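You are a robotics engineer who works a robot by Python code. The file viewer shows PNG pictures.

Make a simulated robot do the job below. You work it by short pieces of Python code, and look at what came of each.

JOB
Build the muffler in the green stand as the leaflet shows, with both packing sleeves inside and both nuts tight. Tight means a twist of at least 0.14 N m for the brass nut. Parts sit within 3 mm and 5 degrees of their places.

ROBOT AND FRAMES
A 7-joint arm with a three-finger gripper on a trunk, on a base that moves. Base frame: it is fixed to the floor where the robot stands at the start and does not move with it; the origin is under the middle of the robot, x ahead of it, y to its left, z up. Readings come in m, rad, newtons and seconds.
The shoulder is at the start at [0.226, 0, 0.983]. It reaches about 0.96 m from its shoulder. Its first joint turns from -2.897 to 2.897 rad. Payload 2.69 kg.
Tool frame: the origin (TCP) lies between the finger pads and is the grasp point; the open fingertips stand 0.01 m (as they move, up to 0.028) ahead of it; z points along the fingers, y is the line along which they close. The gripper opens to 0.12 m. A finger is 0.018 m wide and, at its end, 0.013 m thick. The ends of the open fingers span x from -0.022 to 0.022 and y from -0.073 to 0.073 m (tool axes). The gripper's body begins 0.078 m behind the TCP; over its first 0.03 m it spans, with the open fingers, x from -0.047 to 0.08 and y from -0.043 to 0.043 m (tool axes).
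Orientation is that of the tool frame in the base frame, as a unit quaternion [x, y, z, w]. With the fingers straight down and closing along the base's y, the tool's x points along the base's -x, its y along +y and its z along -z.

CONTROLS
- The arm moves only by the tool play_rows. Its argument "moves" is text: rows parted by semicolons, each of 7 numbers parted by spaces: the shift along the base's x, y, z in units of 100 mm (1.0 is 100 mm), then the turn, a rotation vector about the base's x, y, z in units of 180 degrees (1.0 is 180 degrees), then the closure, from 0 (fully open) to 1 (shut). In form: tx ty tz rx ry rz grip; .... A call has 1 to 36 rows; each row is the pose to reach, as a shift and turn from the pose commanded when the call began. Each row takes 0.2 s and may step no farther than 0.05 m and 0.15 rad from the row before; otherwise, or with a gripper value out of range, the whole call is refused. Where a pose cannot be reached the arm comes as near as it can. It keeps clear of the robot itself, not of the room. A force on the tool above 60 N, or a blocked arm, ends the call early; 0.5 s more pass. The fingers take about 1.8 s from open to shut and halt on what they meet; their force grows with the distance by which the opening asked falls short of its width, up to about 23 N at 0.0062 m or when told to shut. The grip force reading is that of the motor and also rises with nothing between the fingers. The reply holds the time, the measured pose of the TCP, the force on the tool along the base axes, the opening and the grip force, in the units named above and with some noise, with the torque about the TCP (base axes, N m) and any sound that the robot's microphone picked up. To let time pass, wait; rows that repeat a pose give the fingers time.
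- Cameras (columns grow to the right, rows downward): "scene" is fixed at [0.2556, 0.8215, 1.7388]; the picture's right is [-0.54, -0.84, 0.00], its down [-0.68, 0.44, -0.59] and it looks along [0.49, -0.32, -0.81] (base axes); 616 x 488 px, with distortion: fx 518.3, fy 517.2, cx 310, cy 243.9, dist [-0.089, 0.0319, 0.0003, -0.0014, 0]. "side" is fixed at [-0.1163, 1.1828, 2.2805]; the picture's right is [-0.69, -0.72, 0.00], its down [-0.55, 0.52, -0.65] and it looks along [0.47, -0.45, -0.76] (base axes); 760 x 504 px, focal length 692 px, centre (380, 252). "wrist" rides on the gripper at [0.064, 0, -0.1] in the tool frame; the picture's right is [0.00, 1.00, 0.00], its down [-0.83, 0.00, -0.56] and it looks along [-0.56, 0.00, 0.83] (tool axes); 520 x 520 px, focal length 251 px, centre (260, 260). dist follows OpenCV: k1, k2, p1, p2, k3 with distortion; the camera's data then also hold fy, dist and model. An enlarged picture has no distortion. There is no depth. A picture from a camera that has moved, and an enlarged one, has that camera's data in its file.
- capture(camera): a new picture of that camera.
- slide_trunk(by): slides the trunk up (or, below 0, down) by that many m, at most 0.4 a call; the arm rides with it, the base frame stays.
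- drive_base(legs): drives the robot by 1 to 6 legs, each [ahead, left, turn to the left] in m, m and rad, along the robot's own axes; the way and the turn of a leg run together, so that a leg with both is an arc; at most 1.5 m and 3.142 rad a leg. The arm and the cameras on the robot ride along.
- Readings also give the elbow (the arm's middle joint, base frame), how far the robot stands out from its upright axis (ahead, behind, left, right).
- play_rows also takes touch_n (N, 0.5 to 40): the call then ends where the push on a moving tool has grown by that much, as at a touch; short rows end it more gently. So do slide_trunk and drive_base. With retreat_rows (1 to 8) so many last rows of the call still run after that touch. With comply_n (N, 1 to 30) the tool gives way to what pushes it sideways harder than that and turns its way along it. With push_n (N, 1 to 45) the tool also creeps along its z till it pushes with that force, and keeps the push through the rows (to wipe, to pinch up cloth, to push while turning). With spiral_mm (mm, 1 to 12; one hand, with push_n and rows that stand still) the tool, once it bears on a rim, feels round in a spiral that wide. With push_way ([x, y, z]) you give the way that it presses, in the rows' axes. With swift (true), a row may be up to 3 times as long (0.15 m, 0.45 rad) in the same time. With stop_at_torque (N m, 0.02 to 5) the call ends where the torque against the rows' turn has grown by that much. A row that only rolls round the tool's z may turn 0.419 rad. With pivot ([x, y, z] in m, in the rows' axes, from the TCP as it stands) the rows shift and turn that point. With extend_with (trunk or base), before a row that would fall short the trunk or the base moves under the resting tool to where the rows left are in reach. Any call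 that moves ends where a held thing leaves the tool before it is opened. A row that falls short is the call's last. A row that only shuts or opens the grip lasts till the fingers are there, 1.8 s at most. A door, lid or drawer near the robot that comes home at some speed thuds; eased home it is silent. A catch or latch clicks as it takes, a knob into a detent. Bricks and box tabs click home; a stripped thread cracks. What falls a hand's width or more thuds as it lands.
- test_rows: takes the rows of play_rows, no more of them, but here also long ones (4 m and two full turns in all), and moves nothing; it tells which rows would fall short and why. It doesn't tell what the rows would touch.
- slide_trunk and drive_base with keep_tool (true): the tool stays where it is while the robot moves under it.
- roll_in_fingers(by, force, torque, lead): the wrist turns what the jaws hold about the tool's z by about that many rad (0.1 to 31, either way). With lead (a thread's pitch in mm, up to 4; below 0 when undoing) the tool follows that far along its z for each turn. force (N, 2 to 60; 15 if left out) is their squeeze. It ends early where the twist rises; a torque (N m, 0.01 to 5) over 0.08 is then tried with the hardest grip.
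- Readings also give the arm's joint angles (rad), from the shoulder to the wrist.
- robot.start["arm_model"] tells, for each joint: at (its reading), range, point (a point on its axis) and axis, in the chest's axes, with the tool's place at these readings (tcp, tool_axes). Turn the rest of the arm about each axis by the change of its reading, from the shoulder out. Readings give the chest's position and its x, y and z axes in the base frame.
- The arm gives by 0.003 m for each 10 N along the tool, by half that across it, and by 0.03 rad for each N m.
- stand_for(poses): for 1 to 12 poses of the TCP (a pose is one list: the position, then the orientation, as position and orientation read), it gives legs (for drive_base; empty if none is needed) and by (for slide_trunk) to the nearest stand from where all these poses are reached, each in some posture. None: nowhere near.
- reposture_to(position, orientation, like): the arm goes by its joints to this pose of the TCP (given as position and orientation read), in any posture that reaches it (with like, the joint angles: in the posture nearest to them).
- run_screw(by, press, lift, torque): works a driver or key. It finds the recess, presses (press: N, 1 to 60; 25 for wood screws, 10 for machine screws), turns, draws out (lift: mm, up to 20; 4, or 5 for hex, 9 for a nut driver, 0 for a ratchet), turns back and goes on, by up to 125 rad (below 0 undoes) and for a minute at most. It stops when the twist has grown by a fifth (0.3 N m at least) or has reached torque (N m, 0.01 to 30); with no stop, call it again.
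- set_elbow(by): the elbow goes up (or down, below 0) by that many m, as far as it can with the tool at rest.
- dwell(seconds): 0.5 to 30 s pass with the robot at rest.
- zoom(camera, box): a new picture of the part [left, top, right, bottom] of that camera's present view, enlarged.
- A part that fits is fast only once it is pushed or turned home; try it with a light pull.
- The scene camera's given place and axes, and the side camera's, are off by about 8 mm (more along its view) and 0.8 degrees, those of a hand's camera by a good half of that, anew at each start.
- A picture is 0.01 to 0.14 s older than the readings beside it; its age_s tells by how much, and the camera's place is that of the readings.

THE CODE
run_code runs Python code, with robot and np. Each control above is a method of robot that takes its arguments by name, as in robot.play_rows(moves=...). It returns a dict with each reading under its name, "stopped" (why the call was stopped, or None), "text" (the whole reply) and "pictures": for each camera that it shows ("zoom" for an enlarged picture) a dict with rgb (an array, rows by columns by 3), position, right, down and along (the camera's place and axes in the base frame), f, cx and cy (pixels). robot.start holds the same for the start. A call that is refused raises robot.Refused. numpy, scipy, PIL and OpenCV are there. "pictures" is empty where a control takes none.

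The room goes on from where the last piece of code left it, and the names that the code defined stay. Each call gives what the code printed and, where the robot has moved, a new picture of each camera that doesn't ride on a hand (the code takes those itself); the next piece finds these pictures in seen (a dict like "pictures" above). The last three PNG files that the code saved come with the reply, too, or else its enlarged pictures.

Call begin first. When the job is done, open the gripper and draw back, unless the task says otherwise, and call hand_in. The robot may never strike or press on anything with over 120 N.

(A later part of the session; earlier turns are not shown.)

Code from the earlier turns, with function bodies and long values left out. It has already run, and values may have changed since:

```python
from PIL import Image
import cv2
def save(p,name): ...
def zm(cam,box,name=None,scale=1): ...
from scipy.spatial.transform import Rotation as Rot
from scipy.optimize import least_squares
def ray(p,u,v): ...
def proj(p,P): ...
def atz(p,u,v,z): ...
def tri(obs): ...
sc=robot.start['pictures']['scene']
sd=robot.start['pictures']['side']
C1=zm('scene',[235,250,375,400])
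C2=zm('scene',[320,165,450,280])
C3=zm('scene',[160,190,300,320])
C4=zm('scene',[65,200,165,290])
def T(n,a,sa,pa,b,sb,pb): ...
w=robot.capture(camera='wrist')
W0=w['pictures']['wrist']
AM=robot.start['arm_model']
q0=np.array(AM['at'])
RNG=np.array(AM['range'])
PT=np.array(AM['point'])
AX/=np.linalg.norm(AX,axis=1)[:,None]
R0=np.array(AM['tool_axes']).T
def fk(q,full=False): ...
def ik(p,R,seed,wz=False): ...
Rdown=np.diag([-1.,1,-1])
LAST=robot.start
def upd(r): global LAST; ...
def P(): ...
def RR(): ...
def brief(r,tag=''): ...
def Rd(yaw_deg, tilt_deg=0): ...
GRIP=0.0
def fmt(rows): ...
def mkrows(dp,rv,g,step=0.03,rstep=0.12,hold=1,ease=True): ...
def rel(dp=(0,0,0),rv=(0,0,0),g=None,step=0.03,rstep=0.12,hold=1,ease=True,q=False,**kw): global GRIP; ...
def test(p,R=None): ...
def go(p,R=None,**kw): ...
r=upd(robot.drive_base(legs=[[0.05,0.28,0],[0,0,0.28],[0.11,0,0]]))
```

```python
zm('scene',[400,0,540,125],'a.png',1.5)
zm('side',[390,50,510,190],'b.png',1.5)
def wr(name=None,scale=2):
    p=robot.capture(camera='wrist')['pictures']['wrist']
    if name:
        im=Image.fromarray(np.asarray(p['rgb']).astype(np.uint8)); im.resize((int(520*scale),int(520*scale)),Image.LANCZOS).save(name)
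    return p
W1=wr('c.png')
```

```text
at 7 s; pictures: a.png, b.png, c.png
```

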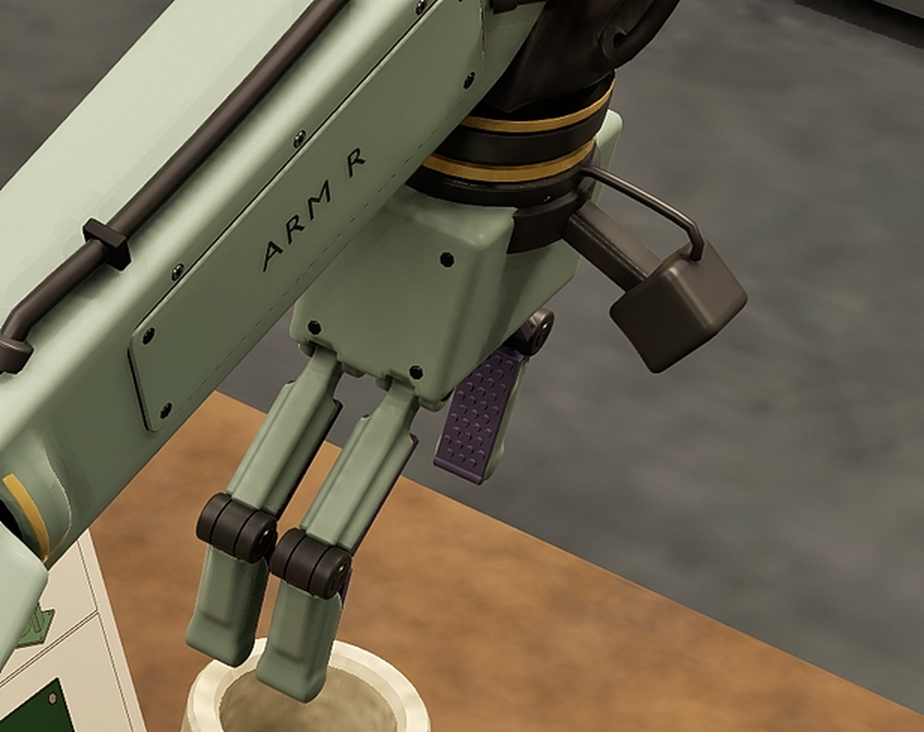

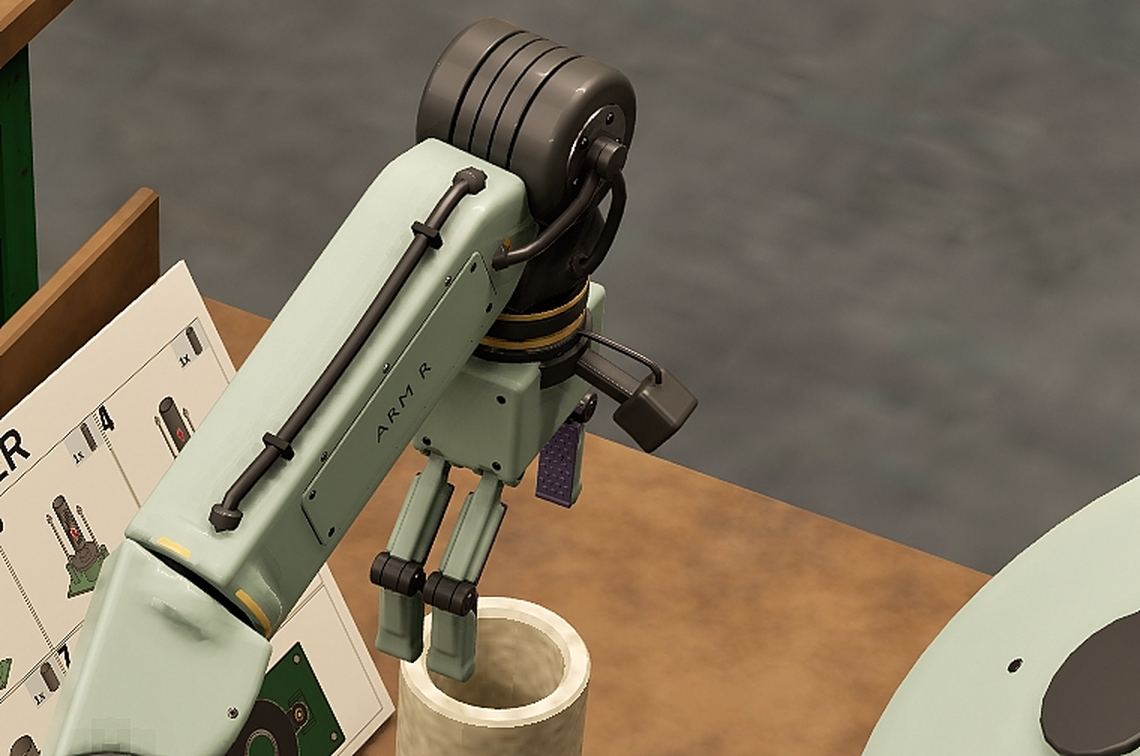

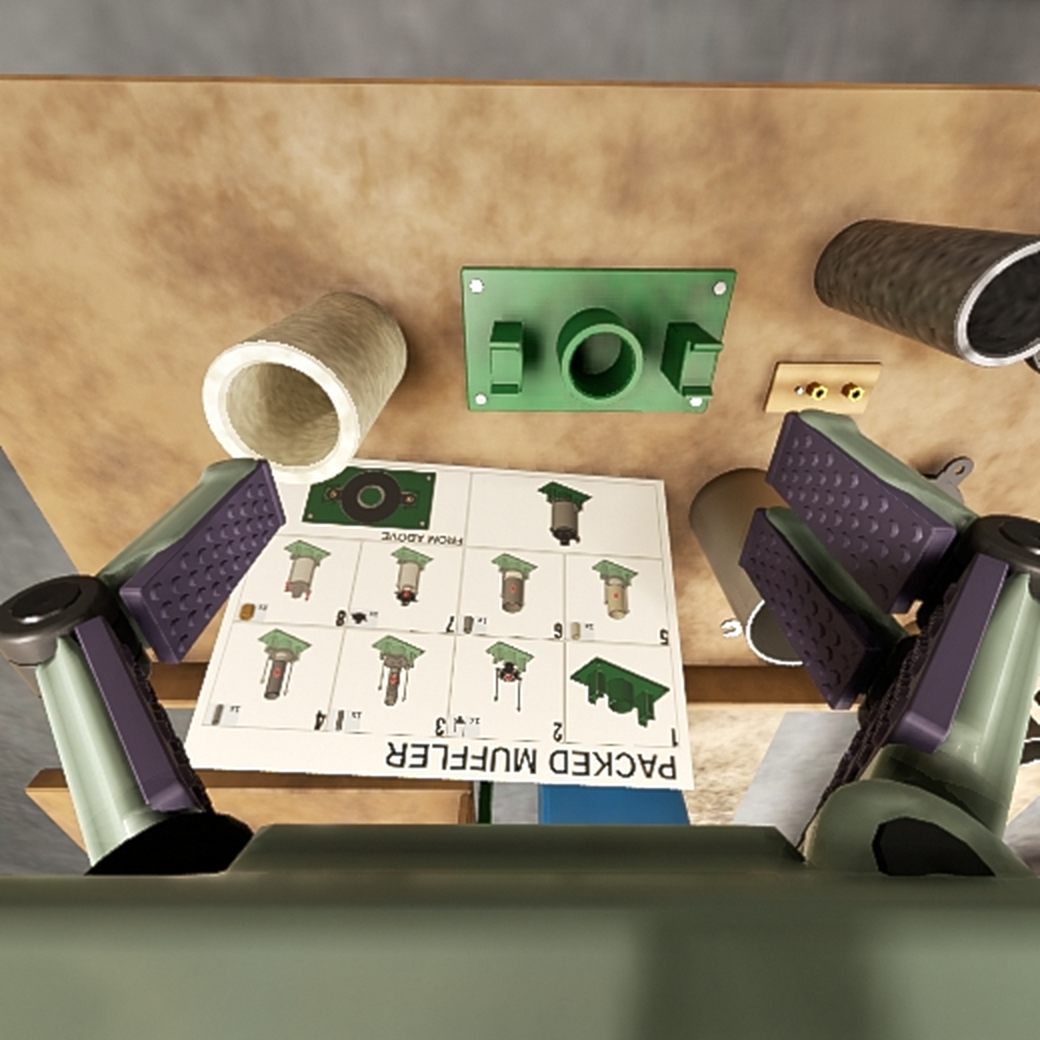

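```python
def zmr(box,name,scale=2):
    z=robot.zoom(camera='wrist',box=box)['pictures']['zoom']
    im=Image.fromarray(np.asarray(z['rgb']).astype(np.uint8)).rotate(180)
    im.resize((int(im.width*scale),int(im.height*scale)),Image.LANCZOS).save(name)
    return z
zmr([220,260,350,390],'a.png')
zmr([100,260,230,390],'b.png')
zmr([140,200,290,290],'c.png')
```

```text
at 7 s; pictures: a.png, b.png, c.png
```

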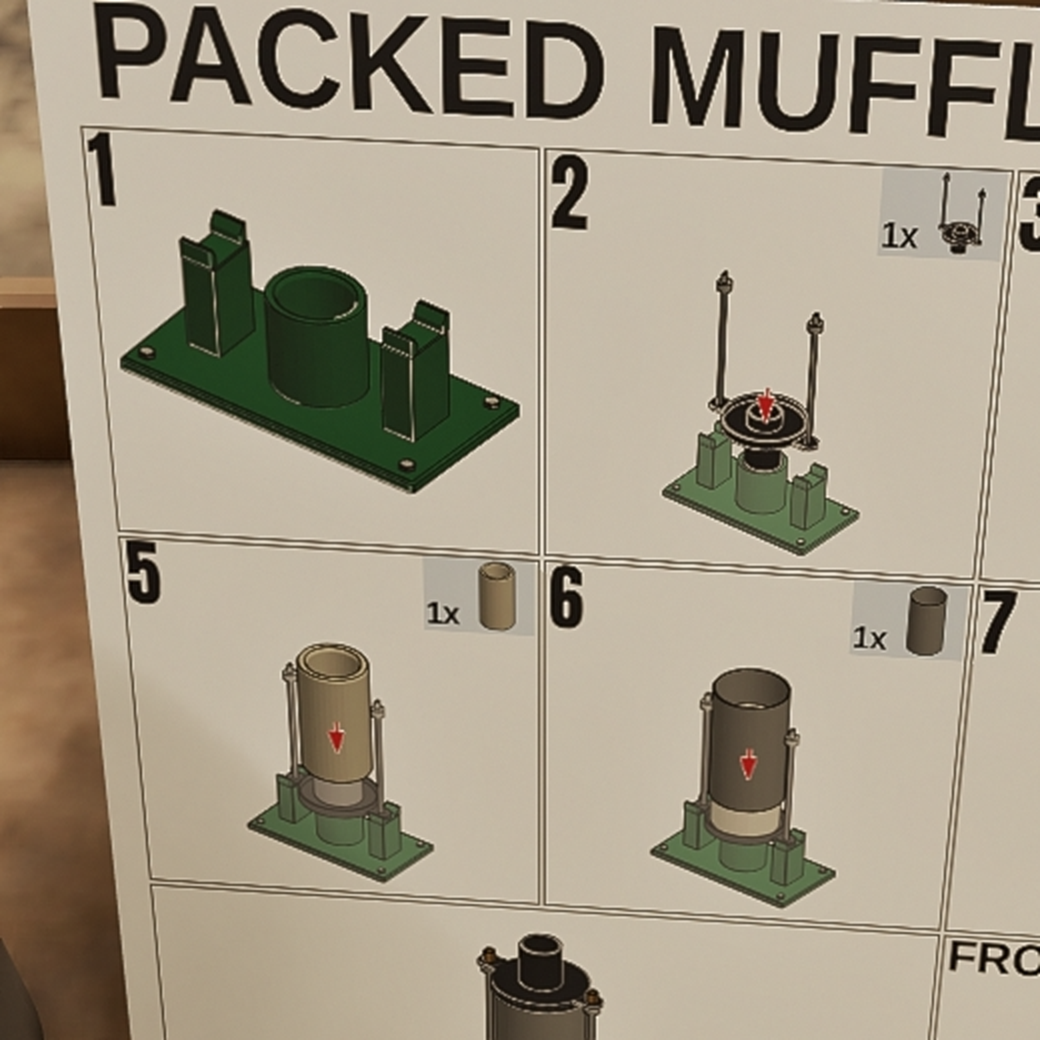

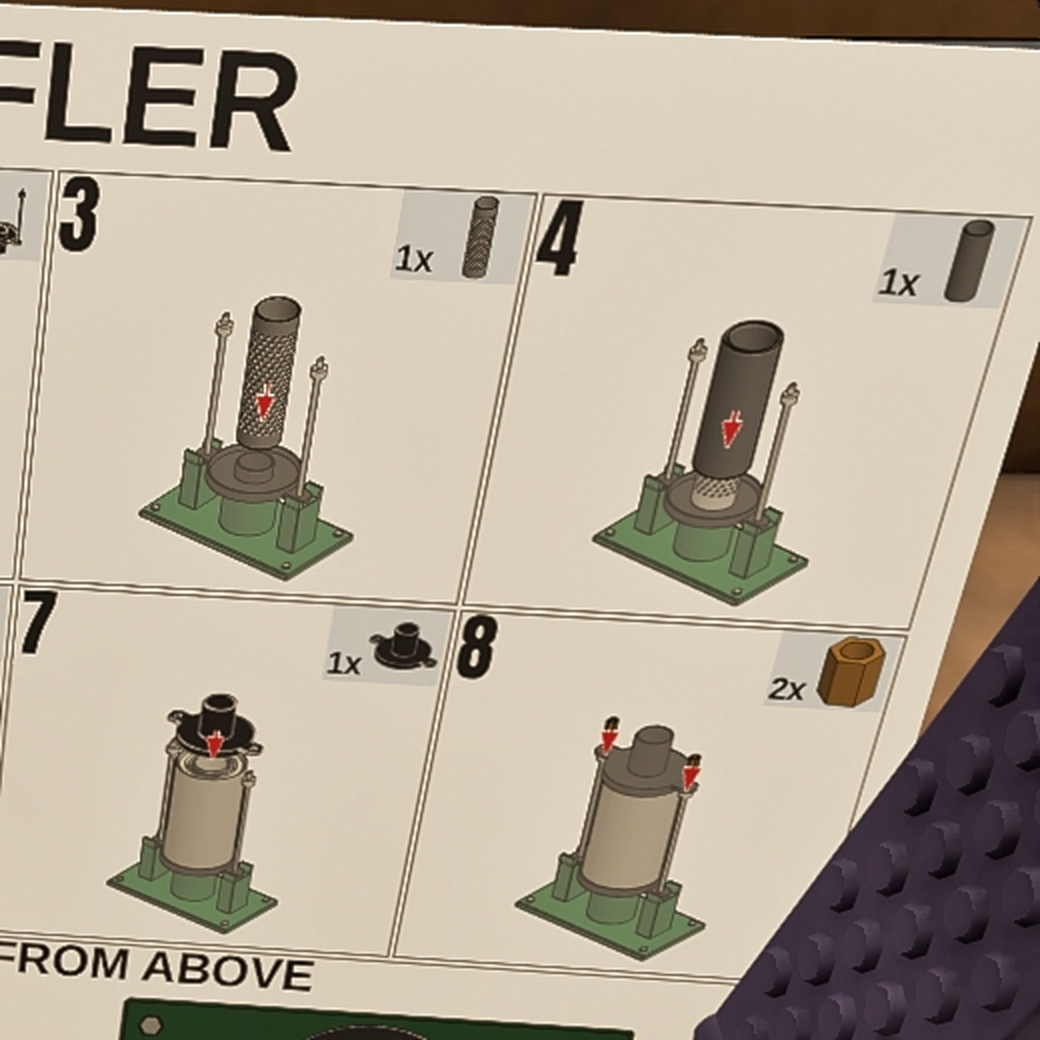

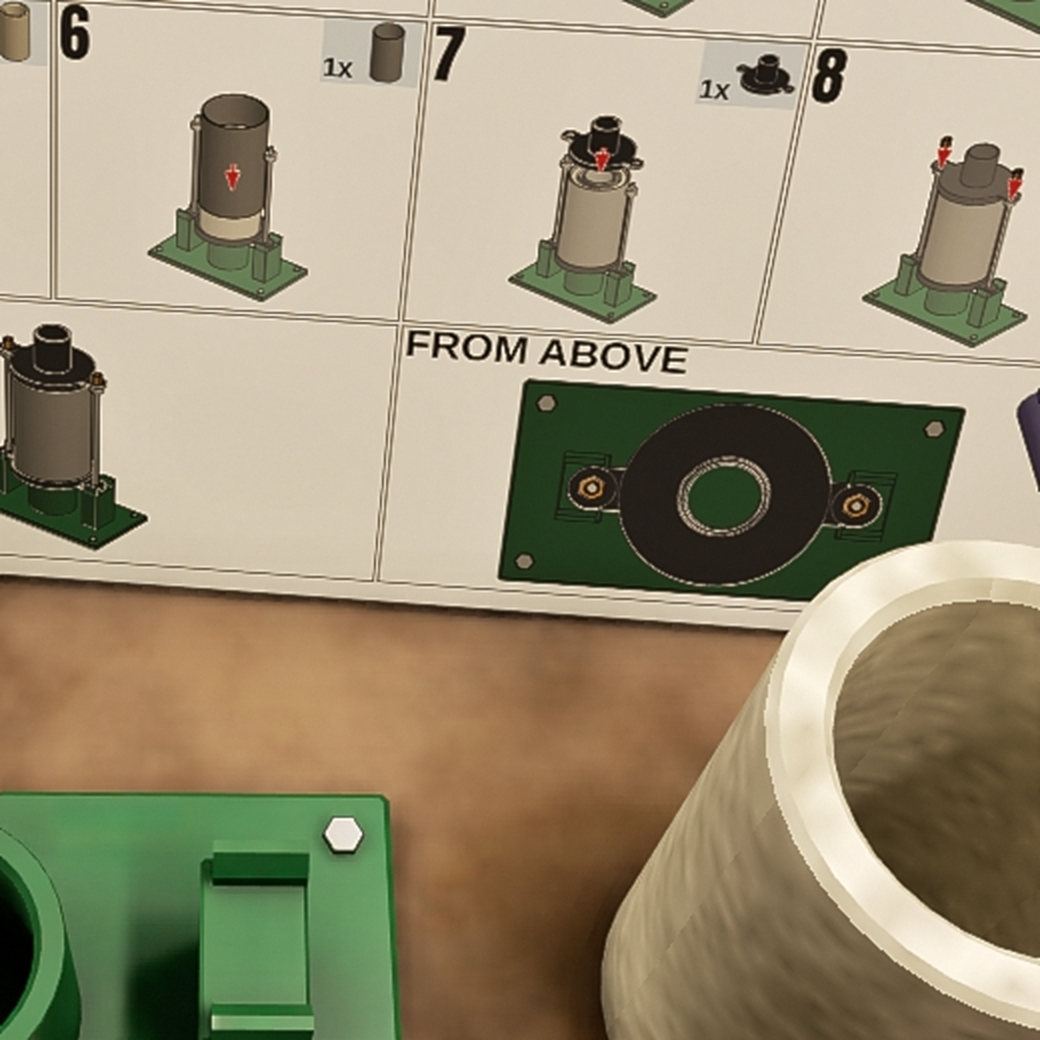

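```python
def campose(p): return np.array(p['position'],float),np.array([p['right'],p['down'],p['along']],float).T
L=[]
for i in range(6):
    r=robot.capture(camera='wrist');p=r['pictures']['wrist'];print(p['position'],p['right'],p['down'],p['along'],p['f'],[k for k in r.keys()] if i==0 else '')
z=robot.zoom(camera='wrist',box=[200,100,300,200])['pictures']['zoom'];print({k:v for k,v in z.items() if k!='rgb'})
for i in range(5):
    r=upd(robot.dwell(seconds=0.5));print(r['position'],r['orientation'],r['force'],r['joint angles'],r['robot x, y, heading'])
p=robot.capture(camera='wrist')['pictures']['wrist'];print(p['position'],p['right'],p['down'],p['along'])
c,Rc=campose(p);print(RR().inv().apply(c-P()),RR().inv().as_matrix()@Rc)
```

```text
[0.67   0.1668 1.2495] [-0.2833  0.959   0.0008] [0.797  0.235  0.5563] [ 0.5334  0.1583 -0.8309] 251.1 ['stopped', 'text', 'taken', 'pictures']
[0.67   0.1668 1.2495] [-0.2833  0.959   0.0008] [0.797  0.235  0.5563] [ 0.5334  0.1583 -0.8309] 251.1 
[0.67   0.1668 1.2495] [-0.2833  0.959   0.0008] [0.797  0.235  0.5563] [ 0.5334  0.1583 -0.8309] 251.1 
[0.67   0.1668 1.2495] [-0.2833  0.959   0.0008] [0.797  0.235  0.5563] [ 0.5334  0.1583 -0.8309] 251.1 
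[0.67   0.1668 1.2495] [-0.2833  0.959   0.0008] [0.797  0.235  0.5563] [ 0.5334  0.1583 -0.8309] 251.1 
[0.67   0.1668 1.2495] [-0.2833  0.959   0.0008] [0.797  0.235  0.5563] [ 0.5334  0.1583 -0.8309] 251.1 
{'position': array([0.67  , 0.1668, 1.2495]), 'right': array([-0.2833,  0.959 ,  0.0008]), 'down': array([0.797 , 0.235 , 0.5563]), 'along': array([ 0.5334,  0.1583, -0.8309]), 'f': 1305.7, 'cx': 312.0, 'cy': 832.0, 'age_s': 0.09}
[0.7319, 0.1865, 1.1508] [-0.141, 0.99, 0.001, 0.001] [-0.7, -0.1, -0.5] [-0.202, 2.04, 1.014, 1.653, -2.145, -2.018, -1.723] [0.1578, 0.3149, 0.28]
[0.732, 0.1866, 1.1507] [-0.141, 0.99, 0.001, 0.001] [0.2, -0.1, 0.8] [-0.202, 2.04, 1.014, 1.653, -2.145, -2.018, -1.723] [0.1579, 0.3149, 0.28]
[0.732, 0.1866, 1.1507] [-0.141, 0.99, 0.001, 0.001] [0.8, -0.5, -0.2] [-0.202, 2.04, 1.014, 1.653, -2.145, -2.018, -1.723] [0.1579, 0.3149, 0.28]
[0.732, 0.1866, 1.1507] [-0.141, 0.99, 0.001, 0.001] [-0.2, 0.3, 0.6] [-0.202, 2.04, 1.014, 1.653, -2.145, -2.018, -1.723] [0.1579, 0.3149, 0.28]
[0.732, 0.1866, 1.1507] [-0.141, 0.99, 0.001, 0.001] [-0.8, 0.1, 0.0] [-0.202, 2.04, 1.014, 1.653, -2.145, -2.018, -1.723] [0.1579, 0.3149, 0.28]
[0.6703 0.167  1.2496] [-0.2833  0.959   0.0007] [0.7969 0.2351 0.5565] [ 0.5335  0.1583 -0.8308]
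[ 0.0645 -0.0014 -0.099 ] [[ 0.0043 -0.8321 -0.5546]
 [ 1.      0.0042  0.0016]
 [ 0.001  -0.5546  0.8321]]
at 10 s; pictures: scene, side, 038_zoom.png
```

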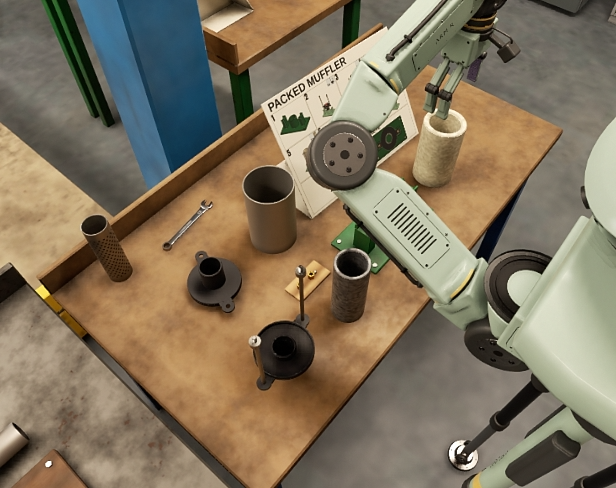

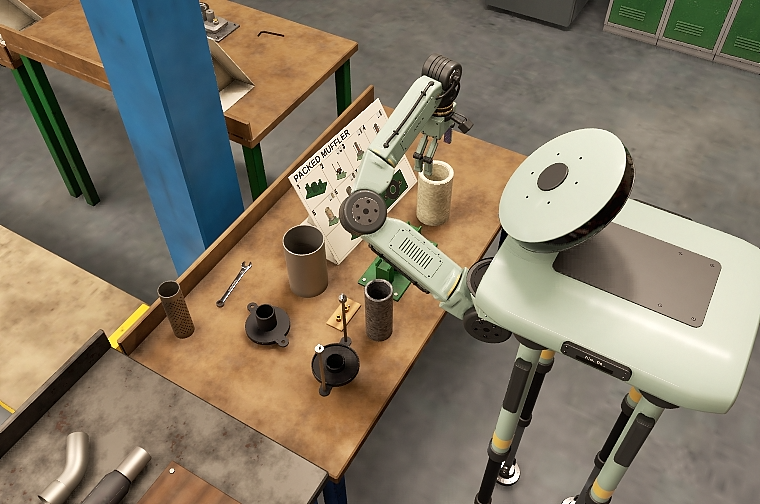

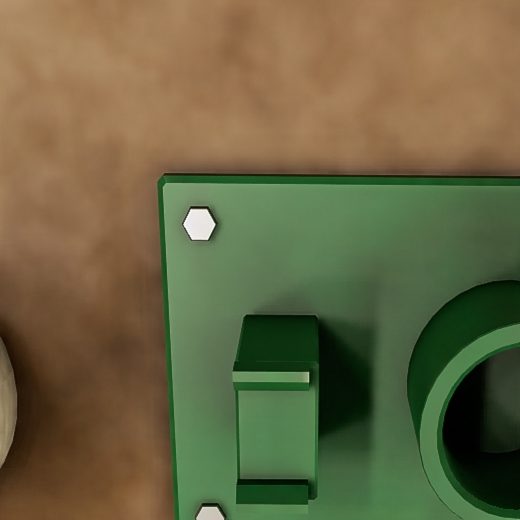

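```python
Bpx=dict(a=(695,401),b=(720,288),c=(476,286),d=(481,400))
Cpx=dict(a=(180,517),b=(421,677),c=(769,299),d=(535,162))
B={}
for k in 'abcd':
    X,e=tri([(W1,Bpx[k][0]/2,Bpx[k][1]/2),(C2,Cpx[k][0]/1.6,Cpx[k][1]/1.6)]);B[k]=X;print(k,X,e)
print('leaflet top',tri([(W1,693/2,789/2),(sc,262,105)]),tri([(W1,186/2,768/2),(sc,387,27)]))
print('pale top',tri([(W1,282/2,411/2),(sc,444,121)]))
def wz(X,half=44,cam='wrist',full=None):
    if full is None: full=robot.capture(camera=cam)['pictures'][cam]
    u,v=proj(cal(full),X)[0]
    H,Wd=full['rgb'].shape[:2]
    if not(0<u<Wd and 0<v<H): return None
    hx=half*Wd/H
    u=min(max(u,hx),Wd-hx);v=min(max(v,half),H-half)
    return robot.zoom(camera=cam,box=[int(round(u-hx)),int(round(v-half)),int(round(u+hx)),int(round(v+half))])['pictures']['zoom']
def cal(p): return p
def blob(z,X,rad=60):
    im=np.asarray(z['rgb']).astype(float);u,v=proj(cal(z),X)[0]
    m=((im[...,0]>0.8*im[...,1])&(im[...,2]>0.72*im[...,0])&(im.min(2)>95)).astype(np.uint8)
    m=cv2.morphologyEx(m,cv2.MORPH_OPEN,np.ones((5,5),np.uint8))
    n,lab,st,ce=cv2.connectedComponentsWithStats(m)
    best=None
    for i in range(1,n):
        d=np.hypot(*(ce[i]-[u,v]))
        if d<rad and st[i,4]>150 and (best is None or d<best[0]): best=(d,ce[i]+0.5,st[i,4])
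    return best
VIEWS=[]
def calview():
    f=robot.capture(camera='wrist')['pictures']['wrist']
    v=dict(full=f,read=LAST,z={})
    for k in 'abcd':
        z=wz(B[k],full=f)
        if z is not None: v['z'][k]=z
    VIEWS.append(v)
    return v
def montage(ims,name,cols=4,size=260):
    rows=(len(ims)+cols-1)//cols
    M=Image.new('RGB',(cols*size,rows*size))
    for i,a in enumerate(ims):
        M.paste(Image.fromarray(np.asarray(a).astype(np.uint8)).resize((size,size),Image.LANCZOS),((i%cols)*size,(i//cols)*size))
    M.save(name)
v=calview()
for k,z in v['z'].items(): print(k,blob(z,B[k]),proj(z,B[k]))
montage([z['rgb'] for z in v['z'].values()],'a.png')
```

```text
a [0.799  0.3838 0.7816] [0.0097, 0.0097]
b [0.7007 0.3552 0.787 ] [0.0095, 0.0095]
c [0.758  0.1574 0.7938] [0.0111, 0.0111]
d [0.8573 0.1841 0.7852] [0.0114, 0.0114]
leaflet top (array([1.0467, 0.4314, 1.0238]), [0.006, 0.006]) (array([1.1645, 0.0035, 1.0087]), [0.0061, 0.0061])
pale top (array([0.843 , 0.0626, 0.9516]), [0.0175, 0.0175])
a (np.float64(28.212812739999897), array([266.1474, 234.84  ]), np.int32(553)) [[262.2267 262.3446]]
b (np.float64(34.66267637953012), array([260.1973, 224.3534]), np.int32(948)) [[260.5724 258.505 ]]
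c (np.float64(44.8281165626782), array([244.5579, 216.7413]), np.int32(2072)) [[257.8995 258.879 ]]
d (np.float64(38.02696685046524), array([256.3202, 221.5514]), np.int32(662)) [[260.0704 258.8401]]
at 10 s; pictures: a.png
```

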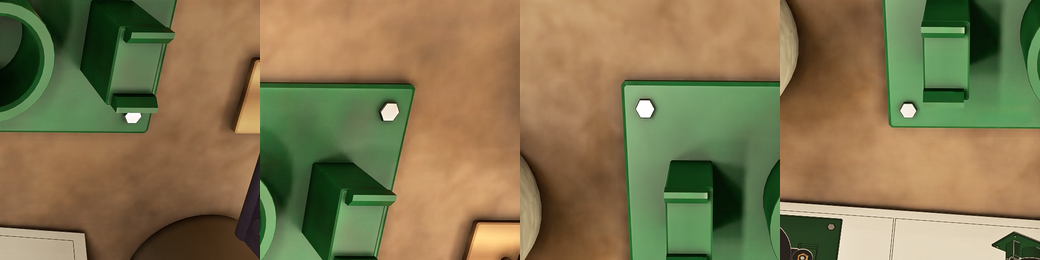

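```python
for k in 'abcd': B[k]=atz(W1,Bpx[k][0]/2,Bpx[k][1]/2,0.782)
SC=np.mean(list(B.values()),0);print(SC)
TH=np.radians(16.2)
eD=np.array([np.cos(TH),np.sin(TH),0]);eS=np.array([-np.sin(TH),np.cos(TH),0]);eZ=np.array([0,0,1.])
def st(d,s,z): return np.array([SC[0],SC[1],0])+d*eD+s*eS+z*eZ
for (d,s,z,yaw) in [(-0.06,0,1.08,16),(-0.05,0.08,1.12,60),(0.0,0.05,1.1,-20),(0.0,0.07,1.1,-74)]:
    r=go(st(d,s,z),Rd(yaw)); print(r['joint angles'],r['elbow'])
    calview()
montage([v['full']['rgb'] for v in VIEWS],'a.png',3,400)
```

```text
[0.7698 0.2658 0.782 ]
 t 11.6 p [0.7126, 0.2489, 1.0794] yaw 16.2 z [ 0.002  0.    -1.   ] F [-0.4, 0.6, 0.1] M [0.01, 0.01, -0.03] gap 0.1201 gf 0.0 stop: None
[-0.45, 1.936, 1.007, 1.953, -2.15, -1.906, -1.712] [0.6388, 0.5745, 1.1787]
 t 13.8 p [0.7006, 0.3283, 1.1199] yaw 59.8 z [ 0.002 -0.003 -1.   ] F [1.0, -1.1, -0.3] M [-0.04, -0.01, 0.02] gap 0.1201 gf 0.0 stop: None
[-0.759, 2.053, 0.932, 1.948, -2.292, -1.894, -2.236] [0.5516, 0.6246, 1.2202]
 t 17.0 p [0.7558, 0.3128, 1.1001] yaw -19.9 z [ 0.001  0.006 -1.   ] F [0.6, -0.4, -0.8] M [-0.01, -0.03, 0.03] gap 0.1201 gf 0.1 stop: None
[-0.593, 1.969, 1.03, 1.841, -2.133, -1.937, -0.834] [0.6033, 0.6065, 1.1915]
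 t 19.5 p [0.7506, 0.3335, 1.1004] yaw -73.9 z [-0.002 -0.003 -1.   ] F [-0.2, 0.5, -0.1] M [-0.01, 0.0, 0.02] gap 0.1201 gf 0.1 stop: None
[-0.635, 1.932, 0.991, 1.859, -2.129, -1.972, 0.124] [0.5972, 0.6204, 1.179]
at 20 s; pictures: scene, side, a.png
```

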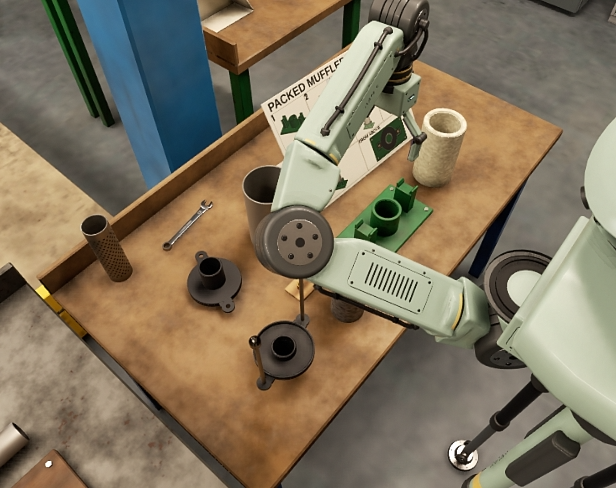

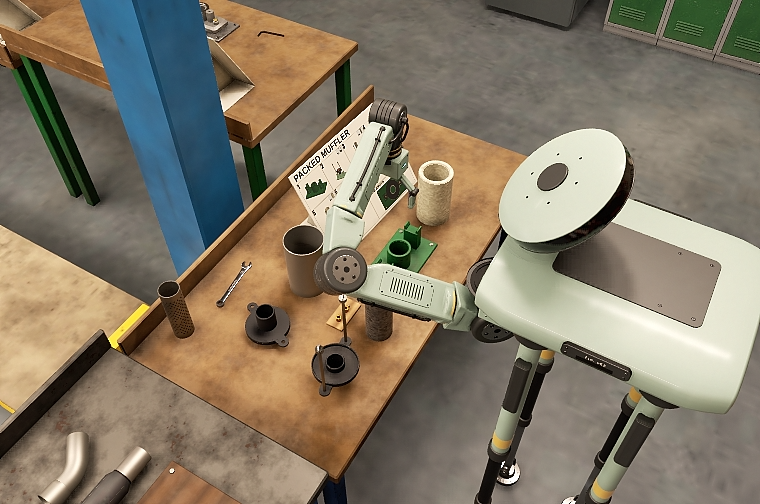

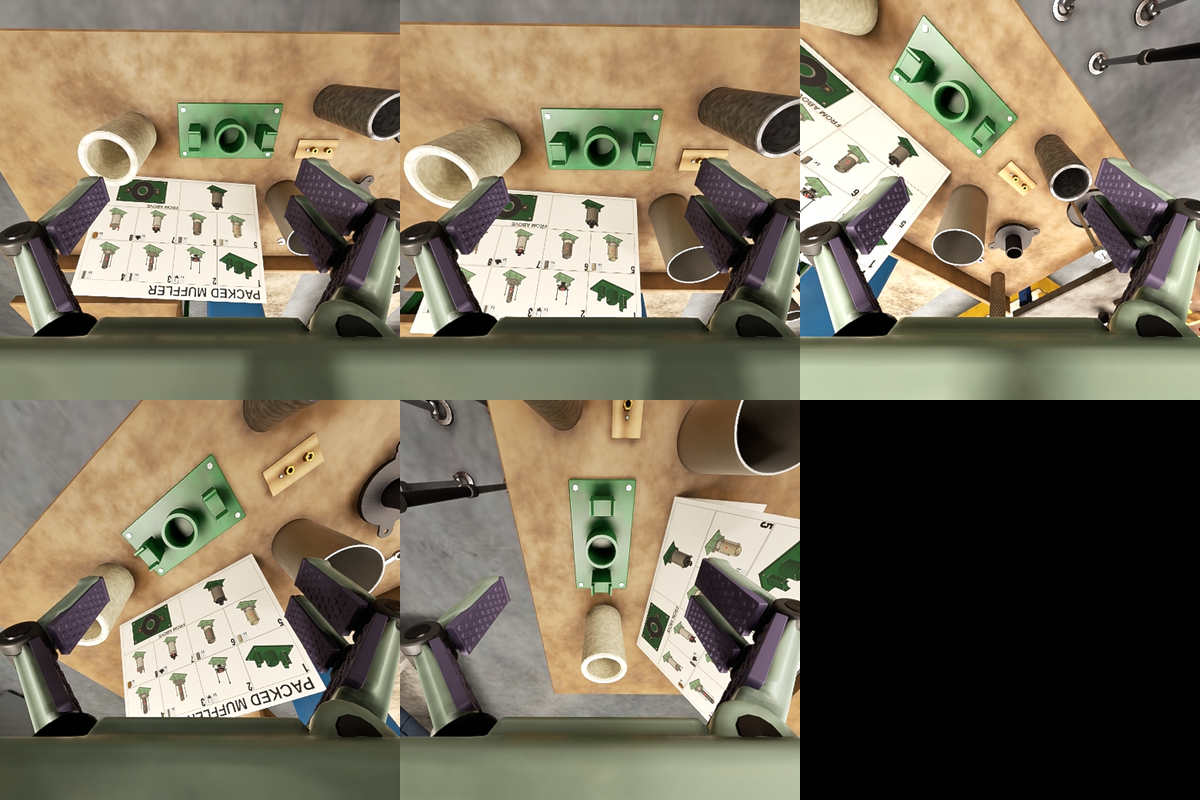

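```python
for (d,s,z,yaw,tl) in [(0.03,0.03,1.08,-120,0),(0.03,0,1.08,-164,0),(0.0,-0.02,1.08,-200,0),(0,0,1.05,-110,0),(0,0.02,1.02,-74,0),(-0.02,0,1.0,-20,0),(-0.02,0,1.0,16,-12)]:
    r=go(st(d,s,z),Rd(yaw,tl)); print(r['joint angles'],r['elbow'])
    calview()
montage([v['full']['rgb'] for v in VIEWS[5:]],'a.png',4,300)
```

```text
t 21.7 p [0.79, 0.3044, 1.0802] yaw -120.3 z [ 0.001  0.005 -1.   ] F [-0.1, -0.5, -0.1] M [0.01, 0.02, 0.02] gap 0.1201 gf 0.1 stop: None
[-0.525, 1.943, 1.107, 1.778, -2.054, -1.915, 0.958] [0.6261, 0.5958, 1.1832]
 t 23.9 p [0.797, 0.2751, 1.0803] yaw -164.1 z [-0.004 -0.001 -1.   ] F [-0.1, -0.5, -0.6] M [0.01, 0.04, -0.02] gap 0.1201 gf 0.0 stop: None
[-0.431, 1.934, 1.119, 1.728, -2.033, -1.925, 1.681] [0.6444, 0.5706, 1.176]
 t 25.9 p [0.7775, 0.2449, 1.0789] yaw 160.0 z [ 0.004 -0.003 -1.   ] F [0.2, -0.2, 0.0] M [-0.03, 0.0, -0.03] gap 0.1201 gf 0.1 stop: None
[-0.367, 1.911, 1.082, 1.773, -2.032, -1.943, 2.196] [0.6553, 0.5528, 1.1662]
 t 29.5 p [0.7673, 0.2664, 1.0498] yaw -109.7 z [ 0.004 -0.002 -1.   ] F [-0.6, 0.3, -0.1] M [0.01, 0.0, 0.02] gap 0.1201 gf 0.1 stop: None
[-0.52, 2.014, 1.19, 1.878, -2.115, -1.759, 0.7] [0.6166, 0.5832, 1.1974]
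 t 31.4 p [0.7659, 0.2861, 1.0206] yaw -74.1 z [-0.001 -0.002 -1.   ] F [0.1, 0.1, -0.1] M [-0.01, 0.01, -0.01] gap 0.1201 gf 0.0 stop: None
[-0.579, 1.969, 1.213, 1.951, -2.079, -1.724, 0.087] [0.6112, 0.6057, 1.1853]
 t 33.7 p [0.7494, 0.259, 1.0] yaw -20.1 z [ 0.002 -0.    -1.   ] F [-0.6, -0.7, 0.2] M [0.02, -0.01, -0.02] gap 0.1201 gf 0.1 stop: None
[-0.529, 1.953, 1.237, 2.012, -2.059, -1.684, -0.944] [0.6231, 0.5925, 1.1761]
 t 35.8 p [0.7505, 0.261, 1.0007] yaw 16.2 z [-0.2   -0.063 -0.978] F [-0.7, 0.9, 0.9] M [0.0, 0.01, -0.02] gap 0.1201 gf 0.0 stop: None
[-0.511, 1.948, 1.311, 1.881, -2.225, -1.705, -1.475] [0.6259, 0.5917, 1.1748]
at 36 s; pictures: scene, side, a.png
```

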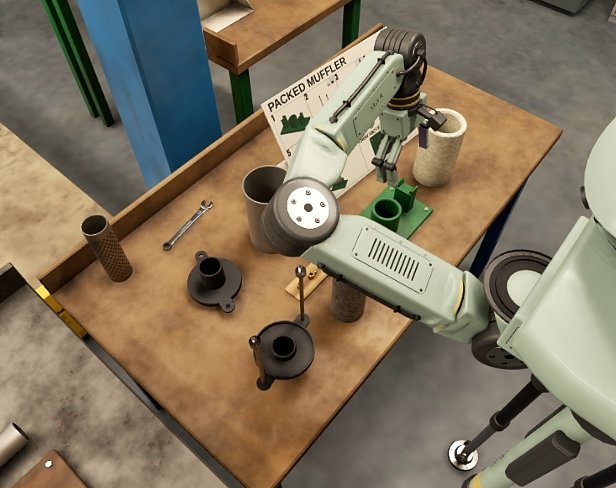

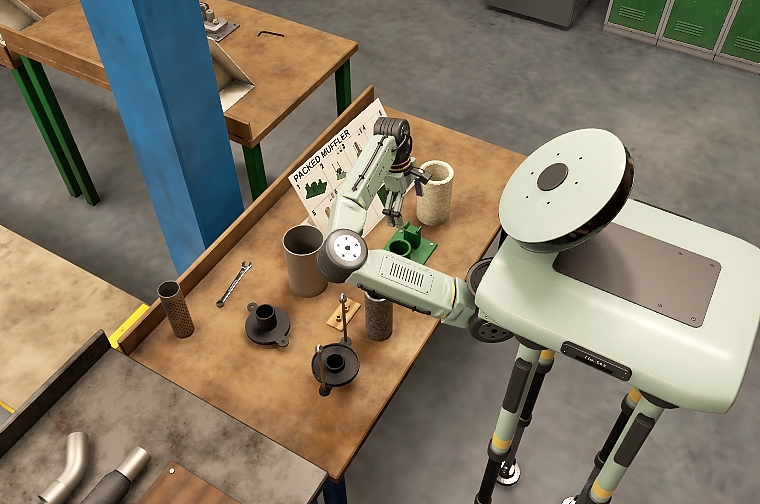

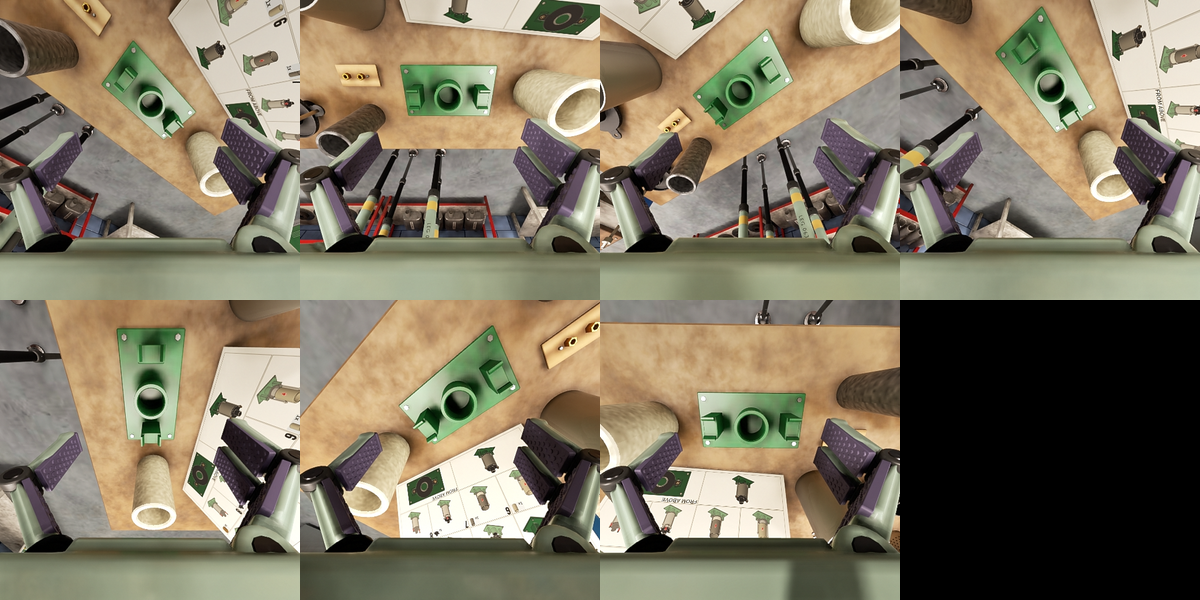

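```python
def blob(z,X,rad=110):
    im=np.asarray(z['rgb']).astype(float);u,v=proj(cal(z),X)[0]
    m=((im[...,0]>0.85*im[...,1])&(im[...,2]>0.76*im[...,0])&(im.min(2)>95)).astype(np.uint8)
    m=cv2.morphologyEx(m,cv2.MORPH_OPEN,np.ones((7,7),np.uint8))
    n,lab,stt,ce=cv2.connectedComponentsWithStats(m)
    best=None
    for i in range(1,n):
        d=np.hypot(*(ce[i]-[u,v]))
        if d<rad and stt[i,4]>200 and (best is None or d<best[0]): best=(d,ce[i]+0.5,stt[i,4])
    return best
OBS=[];ims=[]
for i,v in enumerate(VIEWS):
    for k in 'abcd':
        z=v['z'].get(k); b=blob(z,B[k]) if z is not None else None
        if b is None: ims.append(np.zeros((10,10,3)));continue
        OBS.append((i,k,z,b[1]))
        im=np.asarray(z['rgb']).copy();u,vv=b[1]
        im=cv2.copyMakeBorder(im,50,50,50,50,0)
        cv2.circle(im,(int(u)+50,int(vv)+50),2,(255,0,0),-1)
        im=im[int(vv):int(vv)+100,int(u):int(u)+100].copy();cv2.putText(im,f'{i}{k}',(2,12),0,0.45,(255,255,0))
        ims.append(im)
montage(ims,'a.png',8,140)
```

```text
at 36 s; pictures: a.png
```

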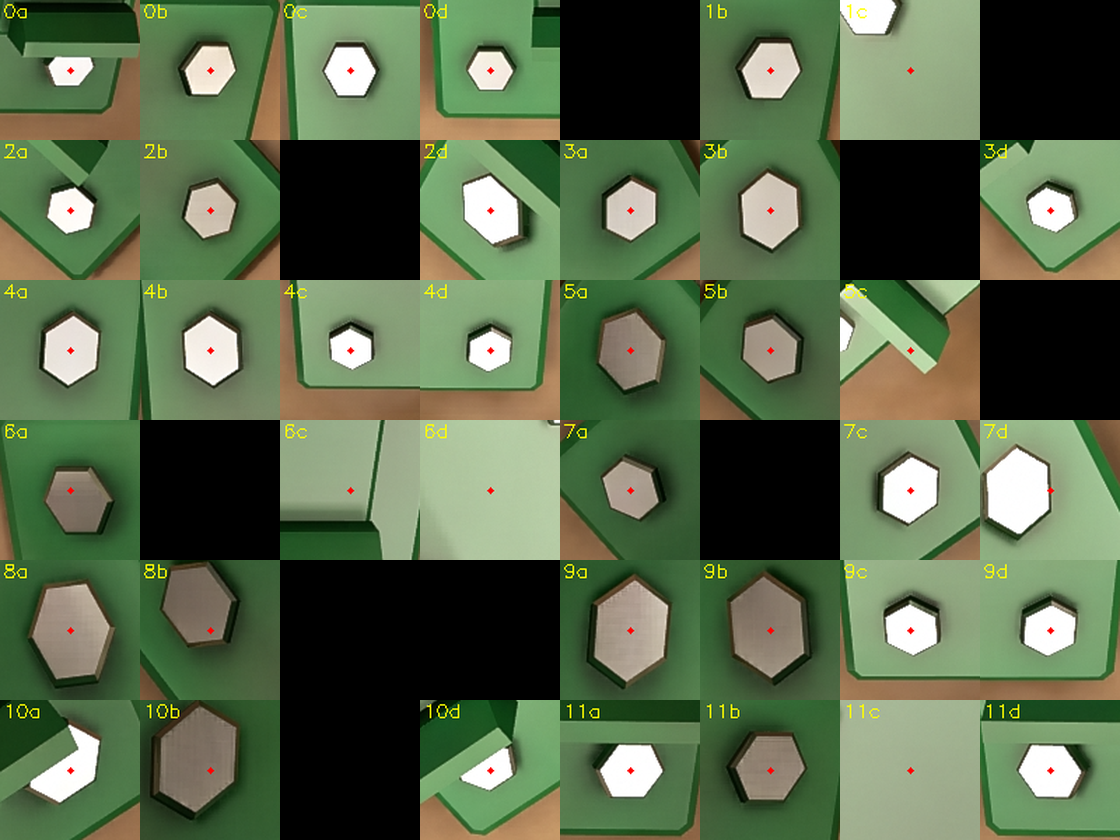

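```python
def blob(z,X,rad=110):
    im=np.asarray(z['rgb']).astype(float);u,v=proj(cal(z),X)[0]
    m=((im[...,0]>0.97*im[...,1])&(im[...,2]>0.70*im[...,0])&(im.min(2)>65)).astype(np.uint8)
    m=cv2.morphologyEx(m,cv2.MORPH_OPEN,np.ones((7,7),np.uint8))
    n,lab,stt,ce=cv2.connectedComponentsWithStats(m)
    best=None
    for i in range(1,n):
        d=np.hypot(*(ce[i]-[u,v]))
        if d<rad and 200<stt[i,4]<6000 and (best is None or d<best[0]): best=(d,ce[i]+0.5,stt[i,4])
    return best
OBS=[]
bad={(0,'a'),(10,'a'),(10,'d'),(2,'d'),(5,'c')}
for i,v in enumerate(VIEWS):
    for k in 'abcd':
        z=v['z'].get(k); b=blob(z,B[k]) if z is not None else None
        if b is None or (i,k) in bad: continue
        OBS.append((i,k,z,b[1]))
def applycal(p,x):
    c,Rc=campose(p);c2=c+Rc@x[:3];R2=Rc@Rot.from_rotvec(x[3:6]).as_matrix()
    q=dict(p);q['position']=c2;q['right'],q['down'],q['along']=R2.T
    if len(x)>6:
        q['f']=p['f']*(1+x[6])
    return q
def res(x):
    out=[]
    for i,k,z,uv in OBS:
        X=x[6+3*'abcd'.index(k):][:3]
        zz=applycal(z,x[:6]);dist=np.linalg.norm(X-zz['position'])
        out+=list((proj(zz,X)[0]-uv)/z['f']*dist*1000)
    return np.array(out)
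s=least_squares(res,np.r_[np.zeros(6),np.concatenate([B[k] for k in 'abcd'])],loss='soft_l1',f_scale=0.3,x_scale=0.001)
print(s.x[:6],s.x[6:].reshape(4,3));e=res(s.x).reshape(-1,2)
print([(o[0],o[1],np.round(ee,2).tolist()) for o,ee in zip(OBS,e)]);print(np.sqrt((e**2).mean()))
J=s.jac;print(np.sqrt(np.diag(np.linalg.inv(J.T@J)))*0.3)
```

```text
[ 0.0009 -0.0016 -0.005  -0.008  -0.0006 -0.0015] [[0.7915 0.386  0.7752]
 [0.6926 0.3574 0.7759]
 [0.7517 0.1524 0.7753]
 [0.8508 0.1806 0.7744]]
[(0, 'b', [0.96, 0.09]), (0, 'c', [0.11, 0.29]), (0, 'd', [-0.02, 0.01]), (1, 'b', [0.02, -0.26]), (1, 'c', [-0.14, -0.07]), (2, 'a', [-0.01, -0.0]), (2, 'b', [-0.06, 0.03]), (2, 'c', [-0.65, -0.11]), (3, 'a', [1.0, 0.64]), (3, 'b', [0.65, 0.68]), (3, 'c', [1.14, 1.01]), (3, 'd', [1.21, 0.46]), (4, 'a', [-1.34, 0.37]), (4, 'b', [-1.93, 0.47]), (4, 'c', [-1.53, 0.06]), (4, 'd', [-1.55, 0.09]), (5, 'a', [-0.42, -2.25]), (5, 'b', [-0.29, -1.53]), (5, 'd', [-0.02, -2.03]), (6, 'a', [0.15, 1.76]), (6, 'b', [0.19, 1.19]), (6, 'c', [-0.4, 1.85]), (6, 'd', [-0.09, 2.77]), (7, 'a', [0.74, -0.59]), (7, 'b', [1.14, -0.49]), (7, 'c', [0.91, -0.99]), (7, 'd', [0.6, -1.71]), (8, 'a', [-0.38, -0.8]), (8, 'b', [-0.83, -0.02]), (8, 'c', [-0.31, -0.47]), (8, 'd', [-0.22, -0.14]), (9, 'a', [2.07, 0.35]), (9, 'b', [1.04, -0.48]), (9, 'c', [0.02, -0.26]), (9, 'd', [-0.08, 0.39]), (10, 'b', [-0.9, 0.31]), (10, 'c', [-1.28, -0.84]), (11, 'a', [0.01, -0.4]), (11, 'b', [-0.07, -0.08]), (11, 'c', [0.6, 0.29]), (11, 'd', [0.83, 0.03])]
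0.8973052131156105
[0.0008 0.0006 0.0013 0.0017 0.0018 0.0015 0.0003 0.0003 0.0017 0.0002 0.0002 0.0014 0.0002 0.0003 0.0015 0.0003 0.0002 0.0016]
at 36 s; pictures: none, as the robot has not moved
```

```python
for i,v in enumerate(VIEWS):
    r=v['read'];c,Rc=campose(v['full']);Rt=Rot.from_quat(r['orientation'])
    Rn=np.array([[0,-0.8313,-0.5558],[1,0,0],[0,-0.5558,0.8313]])
    d=Rot.from_matrix(Rt.inv().as_matrix()@Rc@Rn.T).as_rotvec()
    pf,Rf=fk(np.array(r['joint angles']));Ch=np.array(r['chest axes']).T
    pf=np.array(r['chest position'])+Ch@pf
    print(i,Rt.inv().apply(c-np.array(r['position'])),d,'fk-read',(pf-r['position'])*1000,Rot.from_matrix(Ch@Rf@Rt.inv().as_matrix()).as_rotvec(),r['robot x, y, heading'],r['chest position'],v['full']['age_s'])
```

```text
0 [ 0.0645 -0.0014 -0.099 ] [ 0.001   0.0014 -0.0044] fk-read [ 0.6613 -0.1126 -1.2389] [-0.0027  0.0022  0.0007] [0.1579, 0.3149, 0.28] [0.2752, 0.3493, 1.0324] 0.106
1 [ 0.0633 -0.0005 -0.1004] [ 0.0011  0.0026 -0.0051] fk-read [ 0.2569 -0.2572 -0.2495] [-0.0013  0.0009  0.0006] [0.1579, 0.3149, 0.28] [0.2752, 0.3488, 1.0313] 0.082
2 [ 0.0639  0.0004 -0.1006] [-0.0008  0.0006 -0.0042] fk-read [-1.356   0.2225  0.3039] [ 0.0008  0.0007 -0.0014] [0.1579, 0.3149, 0.28] [0.2746, 0.349, 1.0326] 0.082
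3 [ 0.0657  0.0001 -0.0999] [ 0.0013  0.0023 -0.0004] fk-read [-1.5211 -0.1158  0.0002] [-0.001   0.0008 -0.0009] [0.1578, 0.3149, 0.28] [0.2746, 0.348, 1.0341] 0.081
4 [ 0.0658 -0.0003 -0.0999] [-0.0009  0.0017 -0.0028] fk-read [-1.6634  1.1334  0.8068] [ 0.0013  0.0006 -0.0019] [0.1578, 0.3149, 0.28] [0.2745, 0.3493, 1.0334] 0.08
5 [ 0.0627 -0.0008 -0.1   ] [ 0.0015 -0.0018 -0.0026] fk-read [ 0.0083 -0.3483 -0.3018] [ 0.0005 -0.0001 -0.0025] [0.1579, 0.315, 0.28] [0.2765, 0.3497, 1.0342] 0.079
6 [ 0.0651  0.0013 -0.0998] [ 0.0007  0.0012 -0.0077] fk-read [ 0.8812 -0.8644  0.124 ] [-0.0015 -0.0006 -0.0004] [0.1579, 0.315, 0.28] [0.2765, 0.3497, 1.0338] 0.078
7 [ 0.0615  0.0002 -0.1003] [ 0.0018 -0.0004 -0.0017] fk-read [-1.9586  0.0209 -0.187 ] [ 0.0001  0.0011 -0.0028] [0.1579, 0.3149, 0.28] [0.2753, 0.3492, 1.0318] 0.078
8 [ 0.0637 -0.0002 -0.1002] [ 0.0001 -0.001  -0.0039] fk-read [ 0.0113 -0.5728 -0.1563] [-0.0003  0.0005 -0.0013] [0.1579, 0.3149, 0.28] [0.2751, 0.3492, 1.0322] 0.077
9 [ 0.063  -0.0019 -0.0991] [ 0.0019 -0.0008 -0.0051] fk-read [-1.008  -1.5271 -0.4388] [-0.0019 -0.0015  0.0022] [0.1578, 0.3149, 0.28] [0.2751, 0.3492, 1.0315] 0.109
10 [ 0.0632  0.0005 -0.1009] [-0.0007  0.001  -0.0041] fk-read [1.042  0.044  0.2878] [-0.002   0.0001  0.001 ] [0.1578, 0.3149, 0.28] [0.2759, 0.3493, 1.0326] 0.109
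11 [ 0.0645 -0.0012 -0.0994] [-0.0001  0.0019 -0.0049] fk-read [ 0.967  -0.5968 -1.0376] [-0.0006  0.0014  0.0023] [0.1579, 0.3149, 0.28] [0.2758, 0.3494, 1.0323] 0.108
at 36 s; pictures: none, as the robot has not moved
```

```python
def Tm(p,R):
    M=np.eye(4);M[:3,:3]=R;M[:3,3]=p;return M
def ortho(R):
    U,_,V=np.linalg.svd(R);return U@V
def readT(r): return Tm(r['position'],Rot.from_quat(r['orientation']).as_matrix())
def fkT(r):
    pf,Rf=fk(np.array(r['joint angles']));Ch=ortho(np.array(r['chest axes']).T)
    return Tm(np.array(r['chest position'])+Ch@pf,ortho(Ch@Rf))
def camT(p):
    c,Rc=campose(p);return Tm(c,ortho(Rc))
def meanT(Ts,w=None):
    w=np.ones(len(Ts)) if w is None else np.array(w,float)
    return Tm(np.average([T[:3,3] for T in Ts],0,w),Rot.from_matrix([T[:3,:3] for T in Ts]).mean(w).as_matrix())
XG=meanT([np.linalg.inv(readT(v['read']))@camT(v['full']) for v in VIEWS]);print(XG)
def dT(x): return Tm(x[:3],Rot.from_rotvec(x[3:6]).as_matrix())
def setcam(p,T):
    q=dict(p);q['position']=T[:3,3];q['right'],q['down'],q['along']=T[:3,:3].T;return q
SRC=[[readT(v['read']),camT(v['full'])@np.linalg.inv(XG),fkT(v['read'])] for v in VIEWS]
def fit(w,verbose=False,ff=False):
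    T0=[meanT(s,w) for s in SRC]
    def res(x):
        out=[];X=XG@dT(x[:6])
        for i,k,z,uv in OBS:
            Pk=x[6+3*'abcd'.index(k):][:3]
            zz=setcam(z,T0[i]@X);dist=np.linalg.norm(Pk-zz['position'])
            out+=list((proj(zz,Pk)[0]-uv)/z['f']*dist*1000)
        return np.array(out)
    s=least_squares(res,np.r_[np.zeros(6),np.concatenate([B[k] for k in 'abcd'])],x_scale=0.001)
    print(w,'rms %.3f'%np.sqrt((s.fun**2).mean()),s.x[:6],s.x[6:].reshape(4,3).mean(0))
    return s
for w_ in ([1,0,0],[0,1,0],[0,0,1],[1,1,0],[1,0,1],[1,1,1]): s=fit(w_)
```

```text
[[ 0.0039 -0.8317 -0.5552  0.0639]
 [ 1.      0.0036  0.0017 -0.0003]
 [ 0.0006 -0.5552  0.8317 -0.1   ]
 [ 0.      0.      0.      1.    ]]
[1, 0, 0] rms 0.923 [ 0.0017  0.0005  0.0048  0.0059 -0.0032  0.0011] [0.7723 0.269  0.7728]
[0, 1, 0] rms 0.885 [ 0.0014 -0.0014 -0.0046 -0.0075 -0.002  -0.0004] [0.7717 0.269  0.7753]
[0, 0, 1] rms 0.646 [ 0.0006 -0.0047  0.0017 -0.0053  0.0013 -0.0036] [0.7718 0.269  0.7673]
[1, 1, 0] rms 0.520 [ 0.0015 -0.0005  0.0003 -0.0007 -0.0026  0.0004] [0.772  0.269  0.7738]
[1, 0, 1] rms 0.631 [ 0.0012 -0.0021  0.0034  0.0004 -0.0009 -0.0013] [0.7721 0.269  0.7699]
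[1, 1, 1] rms 0.485 [ 0.0012 -0.0019  0.0008 -0.0022 -0.0013 -0.001 ] [0.7719 0.269  0.7716]
at 36 s; pictures: none, as the robot has not moved
```

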